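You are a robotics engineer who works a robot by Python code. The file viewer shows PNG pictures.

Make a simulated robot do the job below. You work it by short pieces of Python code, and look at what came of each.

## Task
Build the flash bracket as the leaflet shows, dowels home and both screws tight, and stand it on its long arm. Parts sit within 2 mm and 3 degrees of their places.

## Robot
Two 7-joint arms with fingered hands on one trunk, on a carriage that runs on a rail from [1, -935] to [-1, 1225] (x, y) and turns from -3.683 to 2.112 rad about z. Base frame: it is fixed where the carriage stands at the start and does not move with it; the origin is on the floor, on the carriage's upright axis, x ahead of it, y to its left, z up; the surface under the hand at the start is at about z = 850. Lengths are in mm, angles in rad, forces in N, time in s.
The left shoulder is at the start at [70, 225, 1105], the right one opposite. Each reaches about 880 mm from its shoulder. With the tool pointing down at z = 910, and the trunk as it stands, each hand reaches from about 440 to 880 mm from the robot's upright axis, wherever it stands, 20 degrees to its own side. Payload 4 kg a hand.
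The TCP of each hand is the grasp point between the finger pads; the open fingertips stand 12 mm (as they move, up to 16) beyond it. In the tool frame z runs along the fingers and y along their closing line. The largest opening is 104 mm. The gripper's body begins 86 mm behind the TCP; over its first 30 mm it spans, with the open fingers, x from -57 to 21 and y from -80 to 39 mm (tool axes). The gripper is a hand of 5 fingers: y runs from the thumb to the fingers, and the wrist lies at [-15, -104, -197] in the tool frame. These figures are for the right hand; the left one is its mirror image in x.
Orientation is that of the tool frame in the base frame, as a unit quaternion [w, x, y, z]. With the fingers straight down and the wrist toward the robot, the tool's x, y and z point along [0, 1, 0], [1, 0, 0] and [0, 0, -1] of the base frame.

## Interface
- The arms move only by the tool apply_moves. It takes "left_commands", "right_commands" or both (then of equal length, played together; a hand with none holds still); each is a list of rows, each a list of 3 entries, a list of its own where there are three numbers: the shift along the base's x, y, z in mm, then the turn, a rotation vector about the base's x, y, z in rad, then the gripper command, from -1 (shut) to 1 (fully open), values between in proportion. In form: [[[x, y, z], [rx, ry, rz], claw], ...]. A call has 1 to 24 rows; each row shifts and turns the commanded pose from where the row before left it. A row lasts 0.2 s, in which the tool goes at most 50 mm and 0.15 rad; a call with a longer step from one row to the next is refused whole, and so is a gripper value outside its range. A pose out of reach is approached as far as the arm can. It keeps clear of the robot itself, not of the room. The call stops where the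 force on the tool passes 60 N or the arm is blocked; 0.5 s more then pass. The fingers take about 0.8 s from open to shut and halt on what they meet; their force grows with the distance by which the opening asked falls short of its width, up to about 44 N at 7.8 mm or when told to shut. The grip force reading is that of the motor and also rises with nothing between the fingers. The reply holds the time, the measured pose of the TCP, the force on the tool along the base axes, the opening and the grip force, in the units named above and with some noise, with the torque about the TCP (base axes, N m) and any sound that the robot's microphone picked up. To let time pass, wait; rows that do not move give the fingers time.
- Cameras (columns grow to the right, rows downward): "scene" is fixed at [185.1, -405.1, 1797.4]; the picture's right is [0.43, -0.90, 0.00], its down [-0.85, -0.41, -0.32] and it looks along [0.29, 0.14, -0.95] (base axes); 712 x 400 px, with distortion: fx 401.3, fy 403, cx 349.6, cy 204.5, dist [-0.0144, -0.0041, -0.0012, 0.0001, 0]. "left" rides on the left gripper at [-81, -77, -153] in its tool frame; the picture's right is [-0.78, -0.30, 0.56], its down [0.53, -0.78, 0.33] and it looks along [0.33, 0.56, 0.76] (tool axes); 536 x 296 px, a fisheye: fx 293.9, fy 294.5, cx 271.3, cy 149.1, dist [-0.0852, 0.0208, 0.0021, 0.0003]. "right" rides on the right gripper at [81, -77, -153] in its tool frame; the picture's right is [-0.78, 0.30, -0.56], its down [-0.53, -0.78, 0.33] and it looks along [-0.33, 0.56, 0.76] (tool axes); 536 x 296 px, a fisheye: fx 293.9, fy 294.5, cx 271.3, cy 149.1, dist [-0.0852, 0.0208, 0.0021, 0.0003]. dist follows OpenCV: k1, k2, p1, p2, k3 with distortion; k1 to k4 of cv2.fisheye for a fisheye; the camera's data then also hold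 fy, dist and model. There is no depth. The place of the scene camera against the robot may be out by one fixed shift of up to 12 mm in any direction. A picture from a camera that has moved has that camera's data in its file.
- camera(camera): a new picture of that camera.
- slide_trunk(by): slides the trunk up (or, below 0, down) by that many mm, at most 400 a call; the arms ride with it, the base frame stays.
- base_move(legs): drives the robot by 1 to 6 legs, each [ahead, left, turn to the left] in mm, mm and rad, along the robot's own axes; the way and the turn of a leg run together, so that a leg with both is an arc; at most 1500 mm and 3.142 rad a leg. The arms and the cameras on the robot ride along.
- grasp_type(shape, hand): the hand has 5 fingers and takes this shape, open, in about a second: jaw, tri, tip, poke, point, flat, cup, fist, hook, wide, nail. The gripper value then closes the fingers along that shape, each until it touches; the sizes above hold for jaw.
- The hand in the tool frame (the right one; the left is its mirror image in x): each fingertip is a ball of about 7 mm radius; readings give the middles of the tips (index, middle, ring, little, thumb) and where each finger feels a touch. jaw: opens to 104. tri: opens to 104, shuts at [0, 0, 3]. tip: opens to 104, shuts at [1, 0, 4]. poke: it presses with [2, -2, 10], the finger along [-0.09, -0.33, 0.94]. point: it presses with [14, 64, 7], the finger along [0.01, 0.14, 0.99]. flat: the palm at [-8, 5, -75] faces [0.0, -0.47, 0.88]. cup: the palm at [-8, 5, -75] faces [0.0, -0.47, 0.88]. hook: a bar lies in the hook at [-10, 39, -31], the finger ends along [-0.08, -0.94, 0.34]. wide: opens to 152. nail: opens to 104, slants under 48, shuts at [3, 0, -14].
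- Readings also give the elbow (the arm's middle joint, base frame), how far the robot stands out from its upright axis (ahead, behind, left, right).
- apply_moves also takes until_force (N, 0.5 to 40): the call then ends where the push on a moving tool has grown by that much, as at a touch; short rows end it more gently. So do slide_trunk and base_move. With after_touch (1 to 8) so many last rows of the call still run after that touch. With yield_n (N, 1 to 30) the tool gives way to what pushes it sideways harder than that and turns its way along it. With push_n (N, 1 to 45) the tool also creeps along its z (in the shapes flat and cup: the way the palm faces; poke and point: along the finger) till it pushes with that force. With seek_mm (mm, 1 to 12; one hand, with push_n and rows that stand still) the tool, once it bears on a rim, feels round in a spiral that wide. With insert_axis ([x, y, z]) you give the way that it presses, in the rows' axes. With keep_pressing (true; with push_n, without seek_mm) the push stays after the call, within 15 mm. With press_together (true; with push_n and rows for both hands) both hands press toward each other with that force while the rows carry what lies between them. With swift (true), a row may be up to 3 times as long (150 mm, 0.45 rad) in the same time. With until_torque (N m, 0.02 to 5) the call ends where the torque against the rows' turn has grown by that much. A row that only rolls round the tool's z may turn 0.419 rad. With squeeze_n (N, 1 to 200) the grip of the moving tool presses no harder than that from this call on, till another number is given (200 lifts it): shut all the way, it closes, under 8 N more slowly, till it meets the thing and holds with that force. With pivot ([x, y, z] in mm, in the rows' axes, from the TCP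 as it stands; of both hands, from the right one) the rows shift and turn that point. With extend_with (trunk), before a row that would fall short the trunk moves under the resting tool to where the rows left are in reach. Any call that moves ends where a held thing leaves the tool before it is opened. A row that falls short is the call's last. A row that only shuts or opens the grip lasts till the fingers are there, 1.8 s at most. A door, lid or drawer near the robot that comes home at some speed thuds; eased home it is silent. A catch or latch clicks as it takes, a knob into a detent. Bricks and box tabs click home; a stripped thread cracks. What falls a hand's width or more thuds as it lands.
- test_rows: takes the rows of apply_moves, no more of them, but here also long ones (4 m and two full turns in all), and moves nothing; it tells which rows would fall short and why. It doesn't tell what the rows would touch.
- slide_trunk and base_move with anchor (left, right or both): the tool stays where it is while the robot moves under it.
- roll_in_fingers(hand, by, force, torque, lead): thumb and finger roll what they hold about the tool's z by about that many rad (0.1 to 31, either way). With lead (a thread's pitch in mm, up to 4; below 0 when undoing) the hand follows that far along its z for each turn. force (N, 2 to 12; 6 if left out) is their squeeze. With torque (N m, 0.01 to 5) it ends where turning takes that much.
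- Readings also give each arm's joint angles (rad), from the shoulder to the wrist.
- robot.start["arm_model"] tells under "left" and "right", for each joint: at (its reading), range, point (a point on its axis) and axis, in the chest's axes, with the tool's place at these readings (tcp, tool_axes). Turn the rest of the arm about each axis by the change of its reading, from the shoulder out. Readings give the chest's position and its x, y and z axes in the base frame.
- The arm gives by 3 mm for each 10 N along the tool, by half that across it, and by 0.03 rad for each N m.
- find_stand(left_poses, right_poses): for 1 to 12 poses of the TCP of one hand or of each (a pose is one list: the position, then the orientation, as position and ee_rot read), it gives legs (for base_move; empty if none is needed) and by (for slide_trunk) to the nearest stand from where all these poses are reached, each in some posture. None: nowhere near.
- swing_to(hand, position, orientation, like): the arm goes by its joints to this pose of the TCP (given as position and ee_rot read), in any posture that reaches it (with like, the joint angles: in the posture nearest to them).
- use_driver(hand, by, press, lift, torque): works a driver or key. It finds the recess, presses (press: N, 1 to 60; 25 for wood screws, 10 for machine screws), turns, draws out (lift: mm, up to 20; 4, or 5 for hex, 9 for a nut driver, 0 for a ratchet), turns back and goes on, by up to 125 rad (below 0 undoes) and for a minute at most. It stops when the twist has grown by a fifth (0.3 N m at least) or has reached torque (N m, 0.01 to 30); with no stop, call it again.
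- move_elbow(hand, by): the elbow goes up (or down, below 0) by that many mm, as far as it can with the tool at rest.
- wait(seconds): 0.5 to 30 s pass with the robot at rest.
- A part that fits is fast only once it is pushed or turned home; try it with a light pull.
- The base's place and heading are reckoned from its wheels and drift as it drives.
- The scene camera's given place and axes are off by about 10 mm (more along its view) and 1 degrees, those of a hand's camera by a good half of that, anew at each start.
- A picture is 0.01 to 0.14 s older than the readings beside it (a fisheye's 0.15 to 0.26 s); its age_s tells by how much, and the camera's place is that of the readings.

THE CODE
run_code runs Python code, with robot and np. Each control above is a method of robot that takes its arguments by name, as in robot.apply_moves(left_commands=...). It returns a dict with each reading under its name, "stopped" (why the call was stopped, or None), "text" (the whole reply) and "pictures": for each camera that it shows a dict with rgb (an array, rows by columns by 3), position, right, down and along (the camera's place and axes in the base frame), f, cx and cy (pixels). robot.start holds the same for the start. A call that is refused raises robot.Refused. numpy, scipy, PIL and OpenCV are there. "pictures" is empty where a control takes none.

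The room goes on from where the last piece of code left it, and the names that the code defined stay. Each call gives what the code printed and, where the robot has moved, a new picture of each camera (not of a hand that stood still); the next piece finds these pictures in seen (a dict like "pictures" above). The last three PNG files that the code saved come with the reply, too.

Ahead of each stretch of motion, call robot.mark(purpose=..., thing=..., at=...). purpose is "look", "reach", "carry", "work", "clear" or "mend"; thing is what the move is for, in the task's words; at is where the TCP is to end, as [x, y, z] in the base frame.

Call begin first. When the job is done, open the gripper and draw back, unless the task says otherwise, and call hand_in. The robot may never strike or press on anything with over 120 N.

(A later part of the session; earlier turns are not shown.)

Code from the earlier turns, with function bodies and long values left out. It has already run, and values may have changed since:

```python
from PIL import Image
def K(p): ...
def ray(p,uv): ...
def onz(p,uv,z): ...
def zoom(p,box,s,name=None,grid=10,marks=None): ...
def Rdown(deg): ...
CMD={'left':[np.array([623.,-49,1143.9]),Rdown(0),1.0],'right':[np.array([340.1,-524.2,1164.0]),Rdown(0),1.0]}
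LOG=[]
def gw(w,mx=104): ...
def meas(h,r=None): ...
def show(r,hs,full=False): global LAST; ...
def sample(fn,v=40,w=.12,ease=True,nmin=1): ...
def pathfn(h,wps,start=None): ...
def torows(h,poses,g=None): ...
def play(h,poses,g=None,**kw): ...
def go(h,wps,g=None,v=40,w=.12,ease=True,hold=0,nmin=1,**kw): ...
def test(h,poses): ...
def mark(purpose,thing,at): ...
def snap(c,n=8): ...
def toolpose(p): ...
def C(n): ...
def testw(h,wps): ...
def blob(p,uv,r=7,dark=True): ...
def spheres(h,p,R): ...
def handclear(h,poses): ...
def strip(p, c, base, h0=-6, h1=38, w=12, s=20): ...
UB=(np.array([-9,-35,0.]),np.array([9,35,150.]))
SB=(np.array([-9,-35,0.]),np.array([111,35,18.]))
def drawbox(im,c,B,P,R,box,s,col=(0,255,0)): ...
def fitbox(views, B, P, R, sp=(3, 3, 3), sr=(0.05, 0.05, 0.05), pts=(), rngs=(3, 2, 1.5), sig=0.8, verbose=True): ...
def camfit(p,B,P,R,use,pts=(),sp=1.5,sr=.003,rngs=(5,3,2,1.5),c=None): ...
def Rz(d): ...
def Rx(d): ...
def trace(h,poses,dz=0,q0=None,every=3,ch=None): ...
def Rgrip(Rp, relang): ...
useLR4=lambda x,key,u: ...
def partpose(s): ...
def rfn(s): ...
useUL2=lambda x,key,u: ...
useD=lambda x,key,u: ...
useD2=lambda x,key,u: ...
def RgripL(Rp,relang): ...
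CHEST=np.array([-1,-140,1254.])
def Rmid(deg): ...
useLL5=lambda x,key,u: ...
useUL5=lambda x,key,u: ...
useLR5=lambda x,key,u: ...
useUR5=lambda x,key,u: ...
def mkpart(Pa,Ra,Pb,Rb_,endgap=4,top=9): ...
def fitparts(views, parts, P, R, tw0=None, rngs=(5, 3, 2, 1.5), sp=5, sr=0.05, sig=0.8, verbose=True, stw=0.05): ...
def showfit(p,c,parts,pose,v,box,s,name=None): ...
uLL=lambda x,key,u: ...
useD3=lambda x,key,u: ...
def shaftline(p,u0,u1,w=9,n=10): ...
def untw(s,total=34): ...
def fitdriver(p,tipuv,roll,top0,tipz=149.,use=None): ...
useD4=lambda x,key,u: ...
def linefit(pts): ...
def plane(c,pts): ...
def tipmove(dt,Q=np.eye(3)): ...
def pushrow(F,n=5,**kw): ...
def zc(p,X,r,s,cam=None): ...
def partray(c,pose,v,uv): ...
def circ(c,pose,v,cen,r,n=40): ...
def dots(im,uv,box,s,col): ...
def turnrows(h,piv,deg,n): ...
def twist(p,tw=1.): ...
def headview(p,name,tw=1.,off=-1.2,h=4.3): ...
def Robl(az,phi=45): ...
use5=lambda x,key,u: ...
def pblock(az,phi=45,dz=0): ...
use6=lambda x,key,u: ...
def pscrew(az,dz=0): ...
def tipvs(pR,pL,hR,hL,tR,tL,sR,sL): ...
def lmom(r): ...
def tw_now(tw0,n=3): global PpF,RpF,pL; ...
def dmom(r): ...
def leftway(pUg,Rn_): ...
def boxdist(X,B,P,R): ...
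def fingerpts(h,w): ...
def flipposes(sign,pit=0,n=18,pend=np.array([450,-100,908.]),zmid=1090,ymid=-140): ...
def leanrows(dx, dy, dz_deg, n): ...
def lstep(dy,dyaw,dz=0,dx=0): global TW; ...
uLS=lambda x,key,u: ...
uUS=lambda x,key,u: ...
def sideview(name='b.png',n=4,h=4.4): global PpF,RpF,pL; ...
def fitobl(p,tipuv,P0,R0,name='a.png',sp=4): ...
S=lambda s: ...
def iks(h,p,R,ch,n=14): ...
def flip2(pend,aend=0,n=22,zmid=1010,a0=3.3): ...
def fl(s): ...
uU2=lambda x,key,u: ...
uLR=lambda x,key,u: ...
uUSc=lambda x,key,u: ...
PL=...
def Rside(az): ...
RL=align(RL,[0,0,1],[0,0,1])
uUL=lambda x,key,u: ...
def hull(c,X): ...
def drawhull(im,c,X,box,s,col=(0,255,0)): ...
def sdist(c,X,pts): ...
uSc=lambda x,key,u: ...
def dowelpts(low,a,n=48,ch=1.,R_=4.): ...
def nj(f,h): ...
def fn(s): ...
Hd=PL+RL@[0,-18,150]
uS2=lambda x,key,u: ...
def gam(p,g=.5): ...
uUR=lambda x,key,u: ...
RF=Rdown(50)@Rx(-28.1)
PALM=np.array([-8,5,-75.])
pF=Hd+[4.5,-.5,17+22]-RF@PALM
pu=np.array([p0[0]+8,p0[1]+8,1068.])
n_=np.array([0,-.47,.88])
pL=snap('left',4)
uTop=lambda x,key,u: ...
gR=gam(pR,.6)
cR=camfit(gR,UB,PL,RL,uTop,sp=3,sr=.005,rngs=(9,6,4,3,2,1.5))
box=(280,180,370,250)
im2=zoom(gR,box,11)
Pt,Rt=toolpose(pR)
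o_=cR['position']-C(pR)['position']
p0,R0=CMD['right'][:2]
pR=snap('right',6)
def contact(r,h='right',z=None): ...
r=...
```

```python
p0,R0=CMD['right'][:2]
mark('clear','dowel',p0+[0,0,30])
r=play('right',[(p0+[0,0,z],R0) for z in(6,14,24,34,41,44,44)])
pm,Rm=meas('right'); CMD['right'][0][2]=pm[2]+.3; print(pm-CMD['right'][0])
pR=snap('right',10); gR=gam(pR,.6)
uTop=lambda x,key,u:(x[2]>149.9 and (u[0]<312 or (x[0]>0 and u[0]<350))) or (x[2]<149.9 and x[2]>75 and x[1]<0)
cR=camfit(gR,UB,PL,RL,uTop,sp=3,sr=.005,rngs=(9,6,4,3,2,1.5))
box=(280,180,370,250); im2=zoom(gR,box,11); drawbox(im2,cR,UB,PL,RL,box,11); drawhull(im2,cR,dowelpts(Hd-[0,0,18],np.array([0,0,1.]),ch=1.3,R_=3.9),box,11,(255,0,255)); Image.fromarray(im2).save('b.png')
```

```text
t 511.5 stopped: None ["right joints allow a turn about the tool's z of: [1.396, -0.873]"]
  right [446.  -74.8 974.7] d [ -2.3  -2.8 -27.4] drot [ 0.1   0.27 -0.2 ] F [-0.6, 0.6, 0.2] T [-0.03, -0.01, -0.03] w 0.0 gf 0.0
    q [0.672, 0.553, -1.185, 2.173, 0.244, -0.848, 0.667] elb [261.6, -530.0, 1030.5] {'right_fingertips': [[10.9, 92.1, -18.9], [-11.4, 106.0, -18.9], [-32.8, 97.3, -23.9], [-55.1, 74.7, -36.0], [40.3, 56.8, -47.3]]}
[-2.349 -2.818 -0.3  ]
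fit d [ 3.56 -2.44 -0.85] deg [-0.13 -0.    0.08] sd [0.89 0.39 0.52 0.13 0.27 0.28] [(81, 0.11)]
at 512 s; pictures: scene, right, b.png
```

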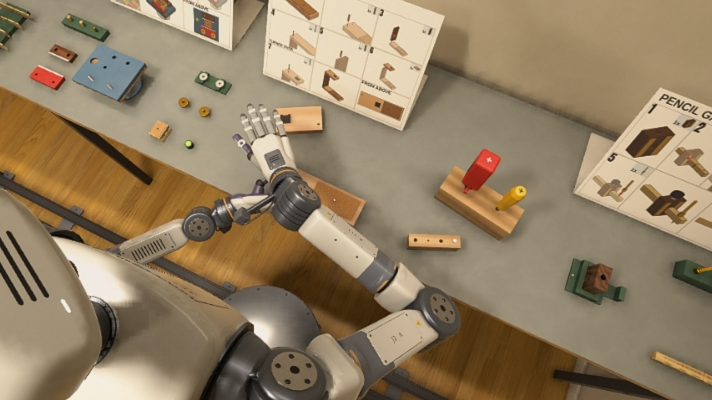

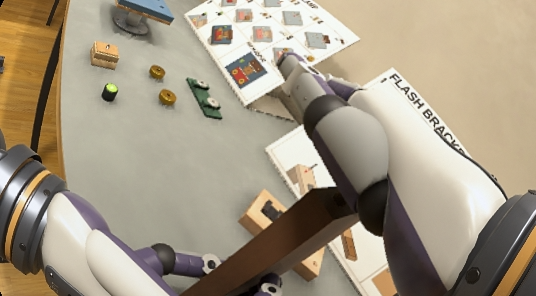

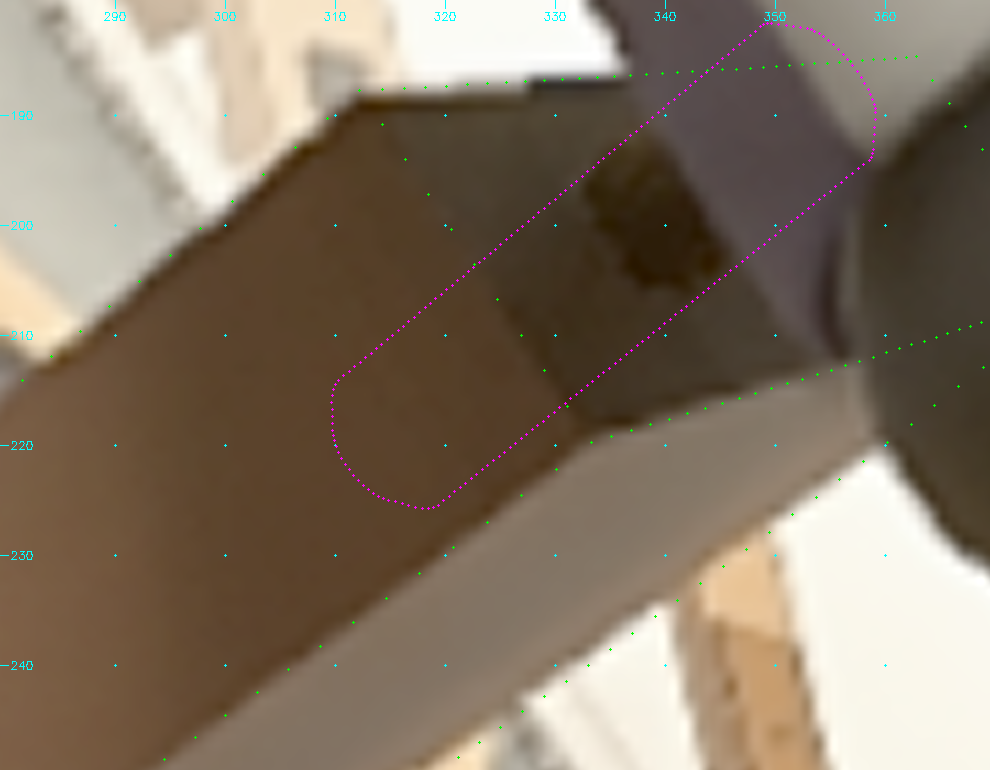

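```python
p0,R0=CMD['right'][:2]
r=go('right',[(p0+[0,0,18],R0)],v=9)
pR=snap('right',10); gR=gam(pR,.6)
uTop=lambda x,key,u:(x[2]>149.9 and (u[0]<308 or (x[0]>0 and u[0]<350))) or (x[2]<149.9 and x[2]>75 and x[1]<0)
cR=camfit(gR,UB,PL,RL,uTop,sp=3,sr=.005,rngs=(9,6,4,3,2,1.5))
box=(280,185,365,250); im2=zoom(gR,box,12); drawbox(im2,cR,UB,PL,RL,box,12); drawhull(im2,cR,dowelpts(Hd-[0,0,18],np.array([0,0,1.]),ch=1.3,R_=3.9),box,12,(255,0,255)); Image.fromarray(im2).save('b.png')
im,u_,v_=strip(pR,cR,Hd,h1=24); Image.fromarray(im).save('a.png')
```

```text
t 512.9 stopped: None ["right joints allow a turn about the tool's z of: [1.396, -0.873]"]
  right [446.5 -73.5 992.2] d [-1.8 -1.5 -0.8] drot [ 0.1   0.27 -0.2 ] F [-0.1, -0.1, 0.3] T [-0.03, 0.01, 0.01] w 0.0 gf 0.0
    q [0.705, 0.548, -1.169, 2.201, 0.281, -0.894, 0.667] elb [269.3, -522.8, 1035.0] {'right_fingertips': [[10.5, 92.7, -21.0], [-11.4, 106.0, -18.9], [-32.8, 97.3, -23.9], [-55.1, 74.7, -36.0], [40.3, 56.8, -47.3]]}
fit d [ 2.72 -4.01 -0.11] deg [0.05 0.04 0.26] sd [0.93 0.44 0.57 0.15 0.27 0.22] [(98, 0.13)]
at 513 s; pictures: scene, right, b.png, a.png
```

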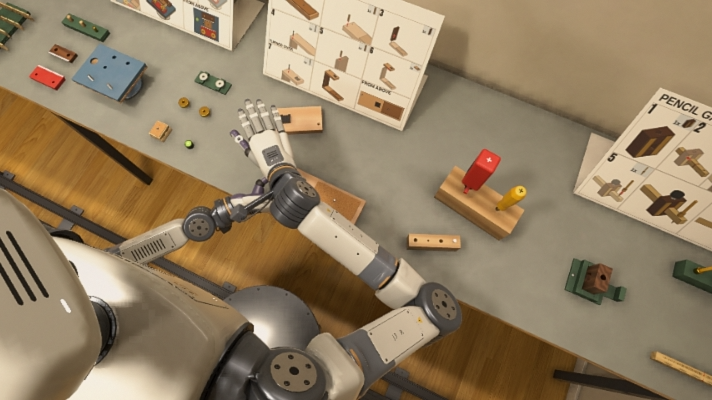

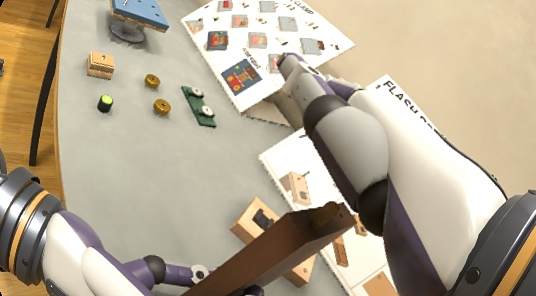

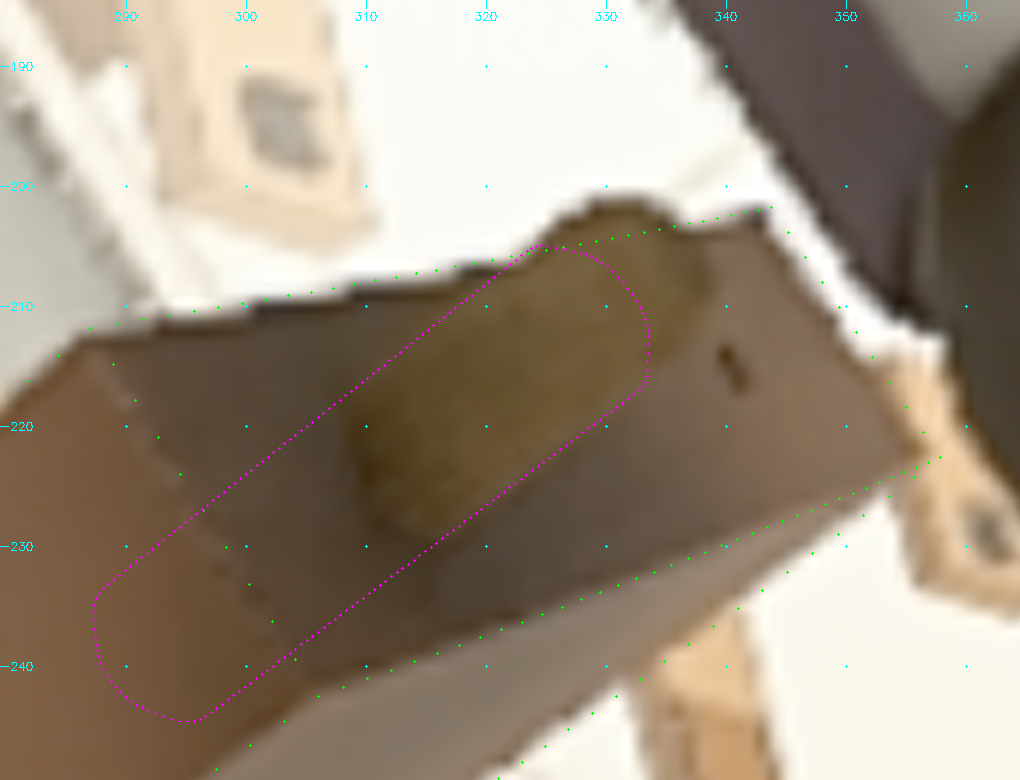

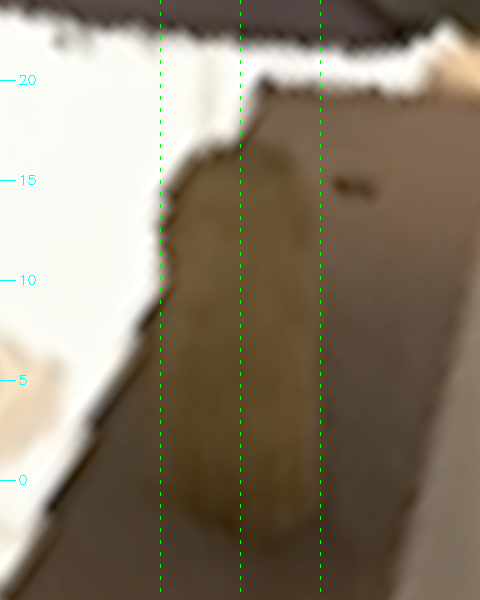

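```python
pS_=snap('scene',8); cS0=C(pS_)
aS=119.; RS=Rz(aS); PS=np.array([634.7,-105.3,849.6])
uSS=lambda x,key,u: u[0]>297
PS,RS=fitbox([(cS0,pS_['rgb'],uSS)],SB,PS,RS,sp=(5,5,.1),sr=(.001,.001,.05)); print(PS,np.degrees(np.arctan2(RS[1,0],RS[0,0])))
box=(255,60,455,180); im=zoom(pS_,box,6); drawbox(im,cS0,SB,PS,RS,box,6); Image.fromarray(im).save('a.png')
zoom(pR,(220,60,460,296),4.5,'b.png',grid=10)
print('leaflet foot',onz(cS0,[(264,76),(402,131)],849.6))
```

```text
fit d [-0.34  0.04  0.  ] deg [ 0.   -0.    0.42] sd [0.35 0.29 0.1  0.06 0.06 0.55] [(171, 0.12)]
[ 634.364 -105.263  849.601] 119.4194960217553
leaflet foot [[ 694.548   94.871  849.6  ]
 [ 703.412 -320.553  849.6  ]]
at 513 s; pictures: a.png, b.png
```

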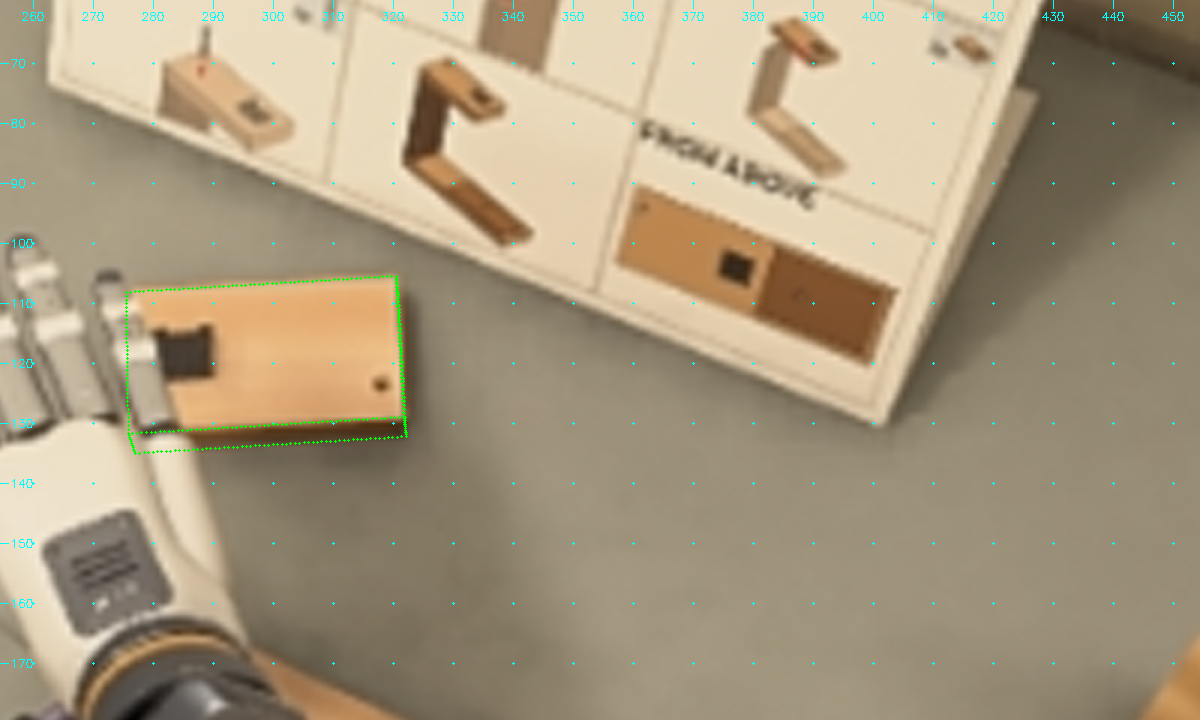

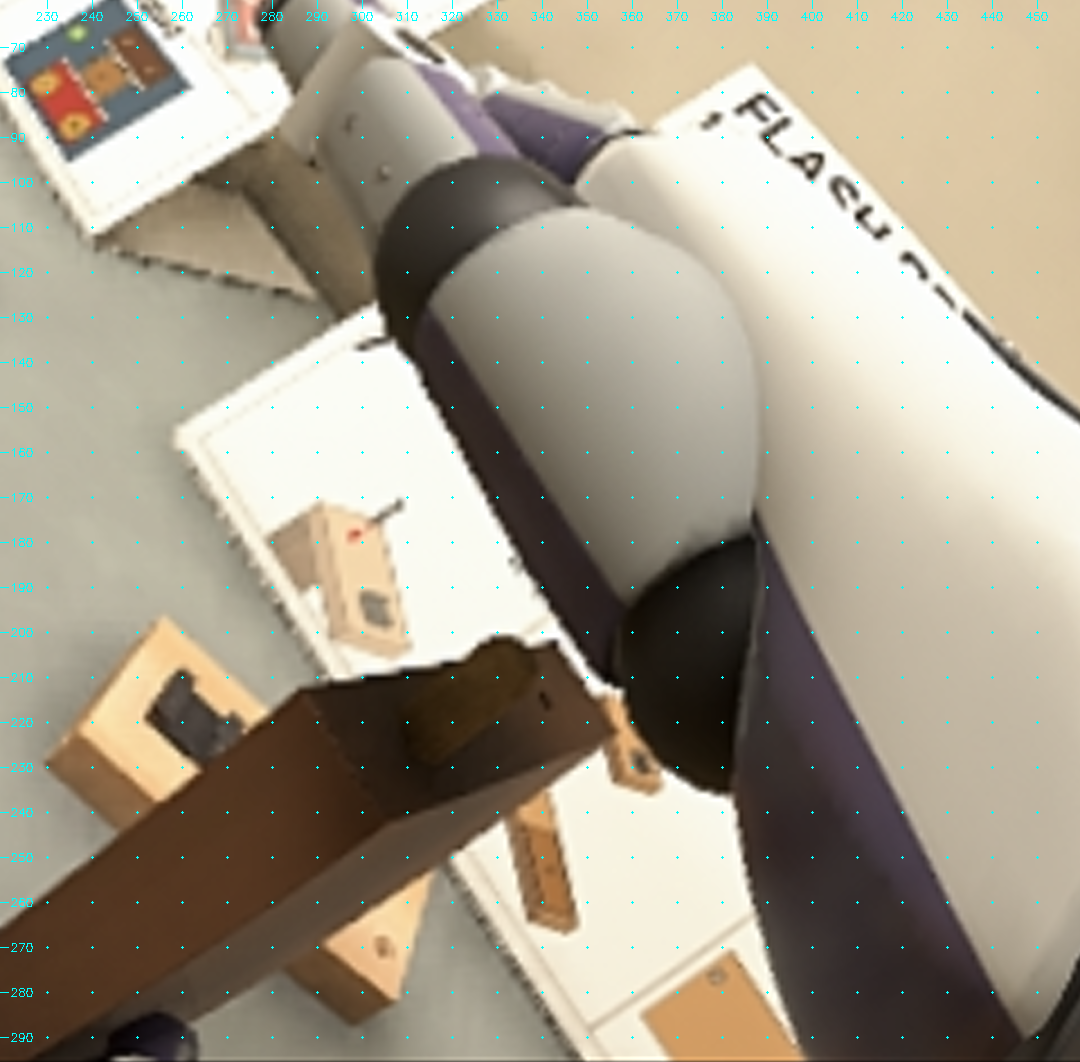

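```python
cc=C(pR); b_=onz(cc,[(258,156)],849.6)[0]; d_=ray(cc,[(386.5,73.5)])[0]; t_=cc['position']+d_*((b_[1]+3-cc['position'][1])/d_[1]); print(b_,t_,np.degrees(np.arctan2(t_[0]-b_[0],t_[2]-b_[2])))
lean=np.arctan2(t_[0]-b_[0],t_[2]-b_[2])
leaf=lambda X:((699-(X[...,1]+110)*.0213)-X[...,0])*np.cos(lean)+(X[...,2]-849.6)*np.sin(lean)
RK=Rdown(119.4-90)
pK=PS+RS@[8,0,0]-RK@[0,4,0]+[2.2,1.6,0]; pK[2]=863; print(pK)
for w in(104,90,84):
    fp=fingerpts('right',w); X=pK-[2.2,1.6,0]+fp[:,:3]@RK.T; print(w,(leaf(X)-fp[:,3]).round(0))
for q in LOG:
    if q.get('right_shape')=='jaw' and 60<q['right_width']<95: print(q['t'],q['right_width'],q['right_gripper_force'],q['right_fingertips'])
```

```text
[705.263 102.446 849.6  ] [ 860.495  105.446 1115.025] 30.321090312258264
[629.15  -98.658 863.   ]
104 [ 17.   9.   4.   6. 105.  18.   5.   8. 121. 121.  40.  26.  84.  69.]
90 [ 22.  15.  10.  11.  99.  24.  11.  13. 116. 121.  40.  26.  84.  69.]
84 [ 24.  17.  12.  14.  97.  26.  13.  16. 114. 121.  40.  26.  84.  69.]
67.8 65.4 25.2 [[6.1, 38.4, 4.5], [-10.6, 39.1, 3.7], [-27.5, 39.6, 0.1], [-43.6, 43.7, -12.2], [0.2, -41.5, 3.4]]
70.5 60.2 25.4 [[6.4, 38.2, 3.9], [-10.6, 39.1, 3.7], [-27.5, 39.6, 0.1], [-43.0, 40.9, -12.9], [-0.1, -40.0, 2.7]]
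71.5 60.2 25.2 [[6.4, 38.2, 3.9], [-10.6, 39.1, 3.7], [-27.5, 39.6, 0.1], [-43.0, 40.9, -12.9], [-0.1, -40.0, 2.7]]
73.6 83.9 0.1 [[5.9, 48.1, 4.1], [-11.3, 48.0, 3.9], [-27.2, 48.7, -0.9], [-42.2, 45.7, -13.0], [1.1, -48.9, 3.6]]
147.8 93.7 0.1 [[4.6, 55.9, 2.9], [-11.0, 51.7, 4.0], [-28.5, 51.7, 0.5], [-42.6, 49.0, -15.4], [-0.1, -55.8, 2.8]]
188.0 76.7 0.0 [[6.1, 55.2, 4.2], [-10.9, 41.8, 3.7], [-27.8, 40.3, 0.1], [-42.3, 56.8, -19.5], [0.5, -43.0, 3.3]]
199.2 68.5 0.0 [[5.5, 41.0, 4.2], [-10.9, 42.3, 4.0], [-28.2, 44.4, -0.3], [-43.3, 45.6, -12.7], [-0.1, -42.9, 2.8]]
200.6 69.4 0.1 [[6.7, 42.8, 3.8], [-10.9, 42.3, 4.0], [-28.2, 44.4, -0.3], [-43.3, 45.6, -12.7], [0.3, -44.8, 3.2]]
202.1 69.4 0.1 [[6.7, 42.8, 3.8], [-10.9, 42.3, 4.0], [-28.2, 44.4, -0.3], [-43.3, 45.6, -12.7], [0.3, -44.8, 3.2]]
312.3 71.0 0.1 [[5.9, 43.5, 3.5], [-10.7, 43.9, 3.9], [-27.6, 44.7, -0.2], [-42.7, 46.6, -13.5], [-1.7, -45.6, 3.4]]
346.2 69.3 0.0 [[5.3, 42.5, 4.2], [-11.3, 43.2, 3.5], [-26.8, 43.0, -0.3], [-42.9, 45.1, -13.1], [-0.1, -44.0, 3.5]]
349.1 61.5 0.1 [[6.9, 38.1, 3.6], [-11.7, 38.2, 4.2], [-26.1, 39.3, 0.5], [-42.5, 41.0, -12.0], [0.1, -38.7, 2.8]]
440.1 67.9 0.1 [[6.5, 39.4, 5.1], [-11.4, 40.9, 3.5], [-26.6, 40.1, 1.1], [-42.2, 41.0, -12.0], [-0.2, -42.0, 3.2]]
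442.9 68.6 0.0 [[6.2, 41.4, 5.2], [-11.4, 40.9, 3.5], [-26.6, 40.1, 1.1], [-42.6, 43.1, -12.7], [-0.2, -42.0, 3.2]]
446.9 68.6 0.1 [[6.2, 41.4, 5.2], [-11.4, 40.9, 3.5], [-26.6, 40.1, 1.1], [-42.6, 43.1, -12.7], [-0.2, -42.0, 3.2]]
450.2 68.6 0.1 [[6.2, 41.4, 5.2], [-11.4, 40.9, 3.5], [-26.6, 40.1, 1.1], [-42.6, 43.1, -12.7], [-0.2, -42.0, 3.2]]
451.9 68.6 0.0 [[6.2, 41.4, 5.2], [-11.4, 40.9, 3.5], [-26.6, 40.1, 1.1], [-42.6, 43.1, -12.7], [-0.2, -42.0, 3.2]]
453.7 68.6 0.1 [[6.2, 41.4, 5.2], [-11.4, 40.9, 3.5], [-26.6, 40.1, 1.1], [-42.6, 43.1, -12.7], [-0.2, -42.0, 3.2]]
454.8 68.6 0.1 [[6.2, 41.4, 5.2], [-11.4, 40.9, 3.5], [-26.6, 40.1, 1.1], [-42.6, 43.1, -12.7], [-0.2, -42.0, 3.2]]
at 513 s; pictures: none, as the robot has not moved
```

```python
pK=PS+RS@[8,0,0]-RK@[0,1.5,0]+[2.2,1.6,0]; pK[2]=862.5
p0,R0=CMD['right'][:2]
R1=Rdown(38)@Rx(-14); p1=np.array([578,-95,995.])
ps1=sample(pathfn('right',[(p0+[25,-3,14],R0),(p1,R1)]),v=32,w=.1)
ps2=sample(pathfn('right',[(pK+[-8,0,70],RK),(pK+[0,0,32],RK)],start=(p1,R1)),v=28,w=.1)
UBD=(np.array([-9,-35,0.]),np.array([9,35,167.]))
def clr(poses,w=104):
    out=[]
    for p,R in poses:
        c,r_=spheres('right',p,R); out.append(boxdist(c,UBD,PL,RL)-r_)
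    return np.array(out).min(0).round(0)
fp=fingerpts('right',104)
print(clr(ps1),clr(ps2),clr([(pK,RK)]),np.array([boxdist(p+fp[:,:3]@R.T,UBD,PL,RL)-fp[:,3] for p,R in ps2]).min(),handclear('right',ps1+ps2))
RE=Rdown(np.degrees(np.arctan2(RL[1,0],RL[0,0]))-90+360); pE=PL+RL@[8,0,150+13.4+20]
test('right',ps1+ps2)
mark('reach','short arm',pK)
r=play('right',ps1)
r=robot.grasp_type(shape='jaw',hand='right'); CMD['right'][2]=1.0; show(r,['right'])
r=play('right',ps2+[ps2[-1]],g=gw(90))
pR=snap('right',6); cR=C(pR); box=(130,60,380,296); im=zoom(pR,box,4); drawbox(im,cR,SB,PS,RS,box,4); Image.fromarray(im).save('a.png')
```

```text
[58. 88. 99. 66. 15.  9. 25. 23.] [ 19.  43.  45.  61.  51.  46.  96. 125.] [ 18.  37.  31.  60.  88.  92. 152. 175.] 36.356293300638676 74
every row is in reach
right fingertips at the last pose, as now bent (base frame): [[706.0, -44.0, 915.0], [728.0, -57.0, 913.0], [730.0, -81.0, 918.0], [722.0, -111.0, 930.0], [660.0, -37.0, 941.0]]
t 514.8 stopped: None ["right joints allow a turn about the tool's z of: [1.571, -3.316]"]
  right [575.5 -96.8 994. ] d [-2.5 -1.8 -1. ] drot [ 0.17  0.43 -0.57] F [-0.6, 0.9, -1.3] T [0.0, 0.01, -0.01] w 0.0 gf 0.2
    q [0.984, 0.414, -1.148, 1.798, 0.597, -1.066, 0.621] elb [343.3, -487.5, 1092.5] {'right_fingertips': [[10.9, 93.2, -20.5], [-11.4, 106.0, -18.9], [-32.8, 97.3, -23.9], [-55.1, 74.7, -36.0], [40.3, 56.8, -47.3]]}
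t 515.7 stopped: None []
  right [575.1 -96.5 993.9] d [-2.9 -1.5 -1.1] drot [ 0.17  0.43 -0.57] F [-0.3, -0.3, -0.2] T [-0.06, 0.01, 0.0] w 96.5 gf 0.1
    q [0.984, 0.414, -1.15, 1.799, 0.595, -1.065, 0.621] elb [339.8, -484.9, 1090.0] {'right_fingertips': [[6.2, 59.2, 2.4], [-11.1, 60.6, 3.6], [-27.8, 63.1, -0.3], [-44.5, 57.7, -20.5], [8.4, -54.0, 2.6]]}
t 517.7 stopped: None ["right joints allow a turn about the tool's z of: [1.571, -1.396]"]
  right [629.2 -99.3 893.3] d [-2.1 -1.9 -1.2] drot [-0.2   0.12 -0.33] F [-0.3, -0.4, 0.5] T [0.03, 0.0, -0.01] w 87.3 gf 0.1
    q [1.0, 0.218, -1.196, 1.339, 0.654, -1.082, 0.553] elb [357.0, -420.6, 1077.7] {'right_fingertips': [[5.9, 51.3, 4.5], [-10.2, 52.5, 3.6], [-26.4, 52.0, 0.5], [-42.3, 51.2, -16.3], [1.2, -53.4, 2.0]]}
at 518 s; pictures: scene, right, a.png
```

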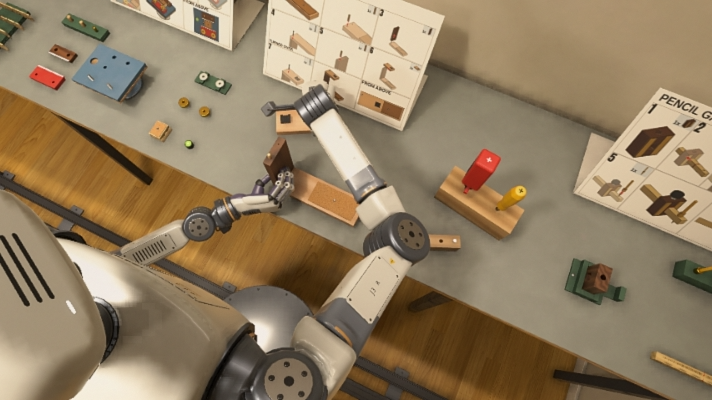

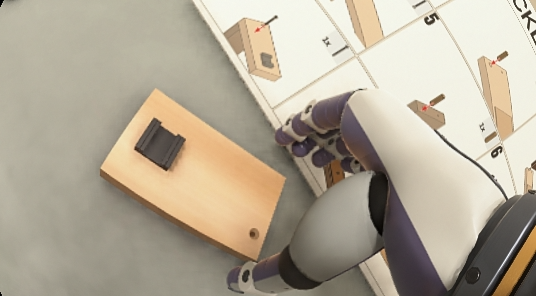

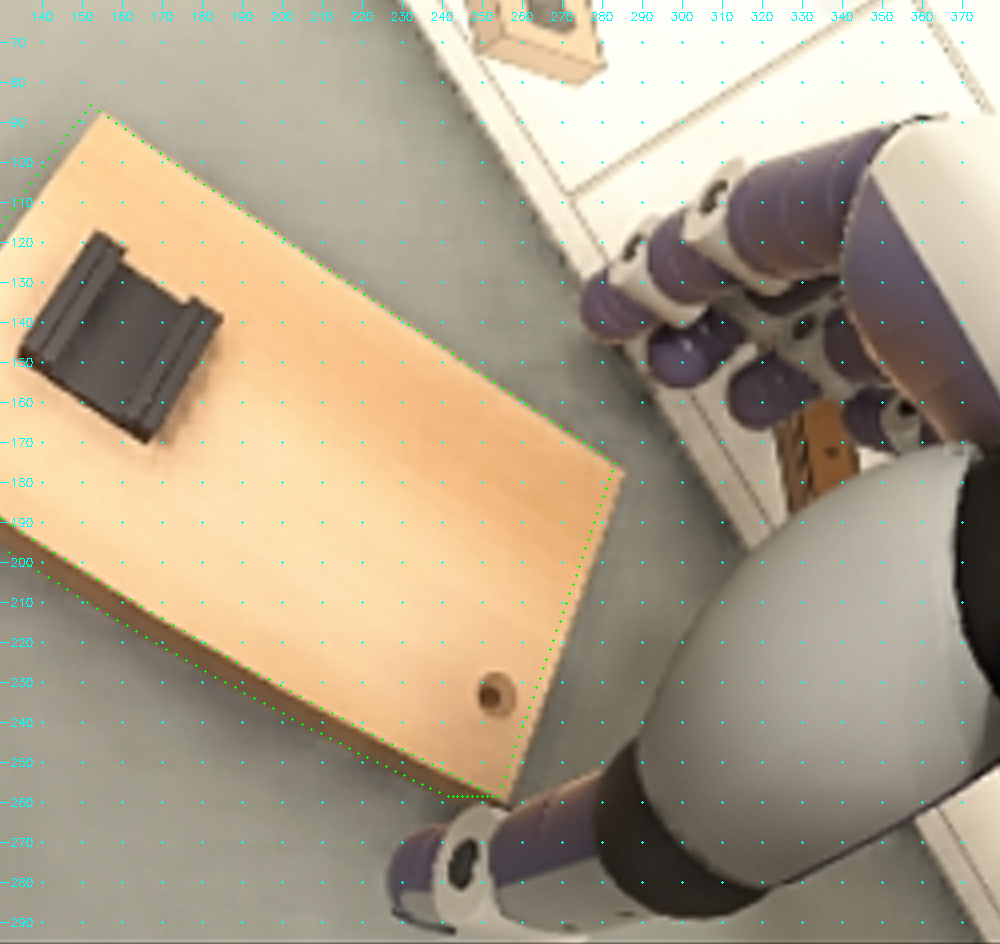

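```python
PS2,RS2=fitbox([(cR,pR['rgb'],lambda x,key,u:u[1]<255)],SB,PS,RS,sp=(4,4,2),sr=(.004,.004,.03),rngs=(5,3,2,1.5))
Pt,Rt=toolpose(pR); o=(PS2-Pt)@Rt; print('board in tool',o,(Rt.T@RS2).round(3))
print('screw hole',((onz(cR,[blob(pR,(253.6,233.3),8)],PS2[2]+18)[0]-PS2)@RS2))
```

```text
fit d [ 0.7  -2.25 -0.04] deg [ 0.07  0.01 -0.34] sd [0.12 0.09 0.2  0.17 0.18 0.1 ] [(237, 0.07)]
board in tool [-9.652  2.415 43.754] [[ 1.     0.001 -0.004]
 [ 0.001 -1.    -0.004]
 [-0.004  0.004 -1.   ]]
screw hole [ 0.34  18.228 18.01 ]
at 518 s; pictures: none, as the robot has not moved
```

```python
p0,R0=CMD['right'][:2]; p1=p0+R0@np.array([-1.6,.9,30.3]); print(p1)
r=go('right',[(p1,R0)],v=10)
r=play('right',[(p1,R0)]*4,g=[gw(80),gw(72),gw(60),-1],squeeze_n=200)
pR=snap('right',6); cR=C(pR); Pt,Rt=toolpose(pR)
PS3,RS3=fitbox([(cR,pR['rgb'],lambda x,key,u:x[0]>28)],SB,PS2,RS2,sp=(4,4,2),sr=(.02,.02,.03),rngs=(6,4,3,2,1.5))
print('board in tool',(PS3-Pt)@Rt,(Rt.T@RS3).round(3))
box=(100,50,380,296); im=zoom(pR,box,4); drawbox(im,cR,SB,PS3,RS3,box,4); Image.fromarray(im).save('a.png')
```

```text
[632.897 -98.383 864.2  ]
t 519.1 stopped: None ["right joints allow a turn about the tool's z of: [1.571, -1.396]"]
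  right [ 630.9 -100.9  864.4] d [-2.  -2.5  0.2] drot [-0.2   0.12 -0.33] F [0.4, -0.3, -0.2] T [0.02, 0.01, 0.01] w 87.3 gf 0.1
    q [0.976, 0.211, -1.227, 1.285, 0.639, -1.011, 0.552] elb [350.0, -417.8, 1069.8] {'right_fingertips': [[5.9, 51.3, 4.5], [-10.2, 52.5, 3.6], [-26.4, 52.0, 0.5], [-42.3, 51.2, -16.3], [1.2, -53.4, 2.0]]}
t 521.1 stopped: None ["right joints allow a turn about the tool's z of: [1.571, -1.396]"]
  right [ 630.9 -100.9  864.4] d [-2.  -2.5  0.2] drot [-0.1   0.06 -0.33] F [-0.1, -0.1, -0.4] T [0.0, -0.02, 0.01] w 52.3 gf 44.0
    q [0.976, 0.211, -1.227, 1.285, 0.639, -1.011, 0.552] elb [350.0, -417.8, 1069.8] {'right_mean force': [-0.1, 0.07, -0.11], 'right_fingertips': [[5.7, 41.4, 4.2], [-10.6, 41.0, 4.1], [-27.5, 33.2, -0.5], [-41.8, 35.0, -12.2], [0.1, -37.0, 2.5]], 'right_touch': [[6.8, 38.3, 4.2], [-11.0, 36.7, 3.4], None, None, [-0.6, -32.5, 3.3]]}
fit d [ 1.13 -0.99  1.2 ] deg [ 0.05  0.52 -1.15] sd [0.21 0.23 0.58 0.36 0.34 0.17] [(158, 0.06)]
board in tool [-6.856  2.241 13.554] [[ 1.     0.019 -0.006]
 [ 0.019 -1.     0.004]
 [-0.006 -0.004 -1.   ]]
at 521 s; pictures: scene, right, a.png
```

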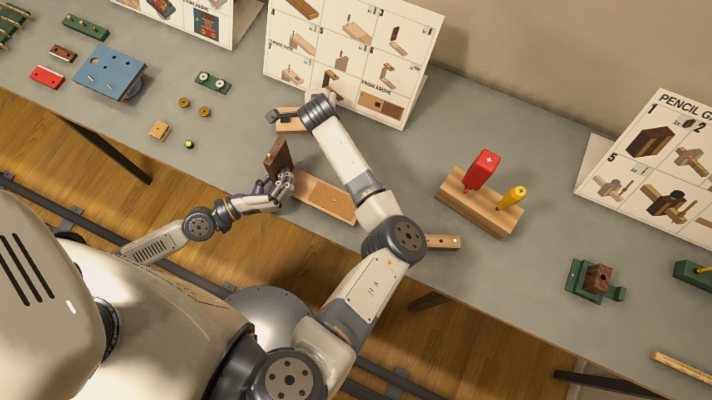

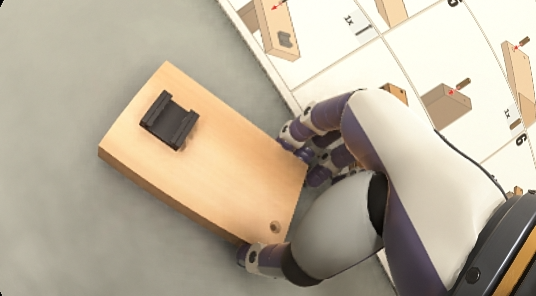

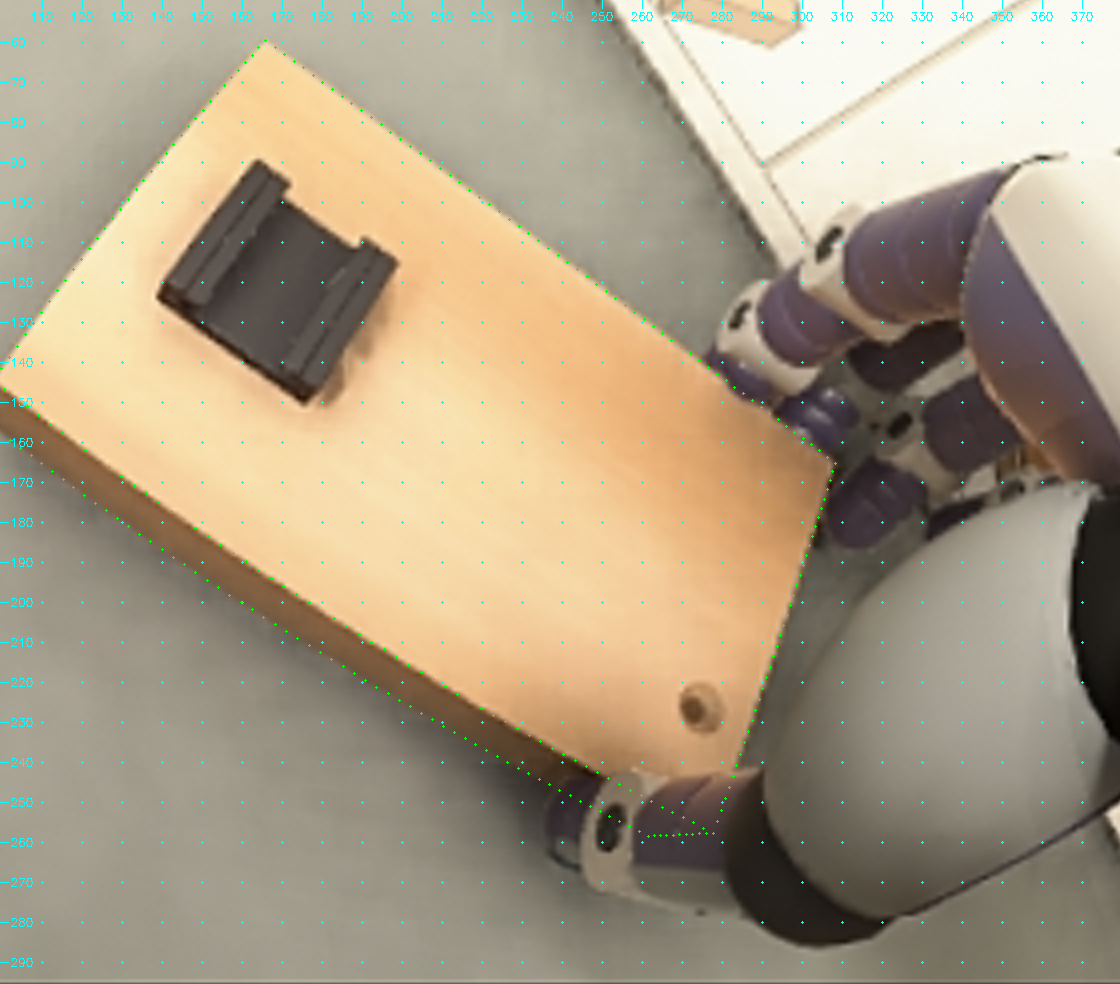

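```python
Sp=(PS3-Pt)@Rt; Sr=Rt.T@RS3
RE=RL@Sr.T; RE=Rdown(np.degrees(np.arctan2(RE[1,1],RE[0,1]))); print(np.degrees(np.arctan2(RE[1,1],RE[0,1])))
pE=PL+RL@[0,0,150+23]-RE@Sp+[4.5,-.5,0]; print(pE)
p0,R0=CMD['right'][:2]; azE=np.degrees(np.arctan2(RE[1,1],RE[0,1]))%360
wps=[(p0+[-1,0,35],R0),(np.array([618,-104,990.]),Rdown(62)),(np.array([560,-108,1066.]),Rdown(108)),(np.array([485,-109,1066.]),Rdown(158)),(pE,RE)]
poses=sample(pathfn('right',wps),v=28,w=.12); print(len(poses))
gp=np.array([[x,y,z] for x in np.linspace(-9,111,7) for y in np.linspace(-35,35,5) for z in(0,18)])
print(clr(poses),handclear('right',poses),[round(float(boxdist(p+(Sp+gp@Sr.T)@R.T,UBD,PL,RL).min())) for p,R in poses])
print('leaflet',min(float(leaf(p+(Sp+gp@Sr.T)@R.T).min()) for p,R in poses),min(float((leaf(p+fingerpts('right',66)[:,:3]@R.T)-10).min()) for p,R in poses))
trace('right',poses,ch=CHEST,every=4)
test('right',poses+[(pE-[0,0,45],RE)])
```

```text
179.6439231431797
[ 454.798 -108.134 1054.154]
25
[18. 39. 38. 62. 85. 83. 71. 80.] 108 [97, 95, 83, 68, 53, 39, 27, 18, 12, 6, 4, 13, 18, 18, 18, 18, 18, 18, 18, 18, 18, 15, 11, 8, 6]
leaflet 28.90091088592318 18.933531256813012
[633. -98. 877.] q [ 0.99  0.21 -1.22  1.29  0.66 -1.03  0.54] err 0.0 elb [ 355. -418. 1076.] wr [ 549. -163. 1074.]
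[ 624. -102.  964.] q [ 1.12  0.28 -1.15  1.36  1.03 -1.09  0.08] err 0.0 elb [ 372. -440. 1117.] wr [ 570. -192. 1161.]
[ 603. -106. 1025.] q [ 1.21  0.27 -1.06  1.3   1.41 -1.26 -0.48] err 0.0 elb [ 383. -439. 1145.] wr [ 595. -211. 1222.]
[ 564. -108. 1065.] q [ 1.27  0.22 -1.02  1.24  1.64 -1.51 -0.9 ] err 0.0 elb [ 393. -424. 1165.] wr [ 606. -205. 1263.]
[ 524. -109. 1066.] q [ 1.29  0.16 -1.03  1.19  1.76 -1.74 -1.26] err 0.0 elb [ 397. -401. 1169.] wr [ 605. -176. 1263.]
[ 483. -109. 1066.] q [ 1.3   0.09 -1.08  1.2   1.82 -1.96 -1.56] err 0.0 elb [ 400. -377. 1173.] wr [ 586. -132. 1263.]
[ 455. -108. 1054.] q [ 1.37  0.06 -1.26  1.24  1.91 -2.01 -1.81] err 0.0 elb [ 404. -368. 1190.] wr [ 559.  -94. 1251.]
every row is in reach
right fingertips at the last pose, as now bent (base frame): [[412.0, -116.0, 1005.0], [412.0, -99.0, 1005.0], [420.0, -83.0, 1009.0], [419.0, -68.0, 1021.0], [490.0, -111.0, 1006.0]]
at 521 s; pictures: scene
```

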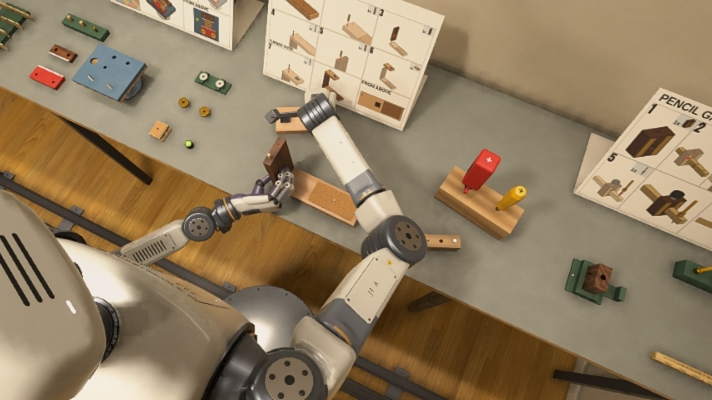

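```python
wps=[(p0+[-1,0,35],R0),(np.array([626,-103,1000.]),Rdown(55)),(np.array([598,-107,1070.]),Rdown(90)),(np.array([495,-109,1072.]),Rdown(152)),(pE,RE)]
poses=sample(pathfn('right',wps),v=28,w=.115); print(len(poses))
cl=[round(float(boxdist(p+(Sp+gp@Sr.T)@R.T,UBD,PL,RL).min())) for p,R in poses]; print(clr(poses),cl)
t=robot.test_rows(right_commands=torows('right',poses[1::2]+[poses[-1]]))['text']; print(t)
if t.startswith('every') and min(cl[:-3])>14:
    mark('carry','short arm',pE-[0,0,23])
    r=play('right',poses+[poses[-1]])
    pR=snap('right',8); pL=snap('left',6); pS_=snap('scene',8)
    zoom(pR,(60,40,400,296),3.5,'a.png',grid=20); zoom(pL,(90,190,240,296),7,'b.png',grid=10); zoom(pS_,(230,100,370,230),8,'c.png',grid=10)
```

```text
26
[18. 39. 38. 62. 85. 83. 71. 80.] [97, 95, 85, 72, 58, 45, 34, 26, 21, 25, 26, 23, 23, 23, 24, 24, 24, 24, 24, 24, 24, 22, 17, 12, 8, 6]
every row is in reach
right fingertips at the last pose, as now bent (base frame): [[412.0, -115.0, 1050.0], [412.0, -98.0, 1050.0], [420.0, -82.0, 1054.0], [418.0, -67.0, 1066.0], [490.0, -110.0, 1051.0]]
t 524.3 stopped: None ["right joints allow a turn about the tool's z of: [3.84, -0.873]"]
  right [ 571.7 -110.8 1069.4] d [-1.8 -2.9 -1.6] drot [ 0.13 -0.1  -0.47] F [-0.2, 1.0, -0.8] T [0.05, -0.03, 0.01] w 51.9 gf 44.0
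    q [1.286, 0.202, -1.005, 1.187, 1.649, -1.552, -0.962] elb [396.7, -419.2, 1171.9] {'right_fingertips': [[5.7, 41.4, 4.2], [-10.6, 41.0, 4.1], [-27.5, 33.2, -0.5], [-41.8, 35.0, -12.2], [0.1, -37.0, 2.5]], 'right_touch': [[5.7, 38.6, 3.9], [-10.6, 36.4, 4.3], None, None, [-0.1, -32.2, 2.5]]}
t 527.3 stopped: None ["right joints allow a turn about the tool's z of: [4.538, -1.222]"]
  right [ 453.1 -111.  1052.7] d [-1.7 -2.9 -1.5] drot [-0.24  0.08 -0.13] F [0.3, -0.2, -1.1] T [0.06, -0.05, 0.0] w 51.9 gf 44.4
    q [1.545, 0.103, -1.545, 1.262, 2.147, -1.824, -1.887] elb [410.7, -379.9, 1247.0] {'right_fingertips': [[5.7, 41.4, 4.2], [-10.6, 41.0, 4.1], [-27.5, 33.2, -0.5], [-41.8, 35.0, -12.2], [0.1, -37.0, 2.5]], 'right_touch': [[5.9, 38.0, 3.7], [-10.3, 37.6, 3.7], None, None, [-0.1, -32.0, 2.7]]}
at 527 s; pictures: scene, right, a.png, b.png, c.png
```

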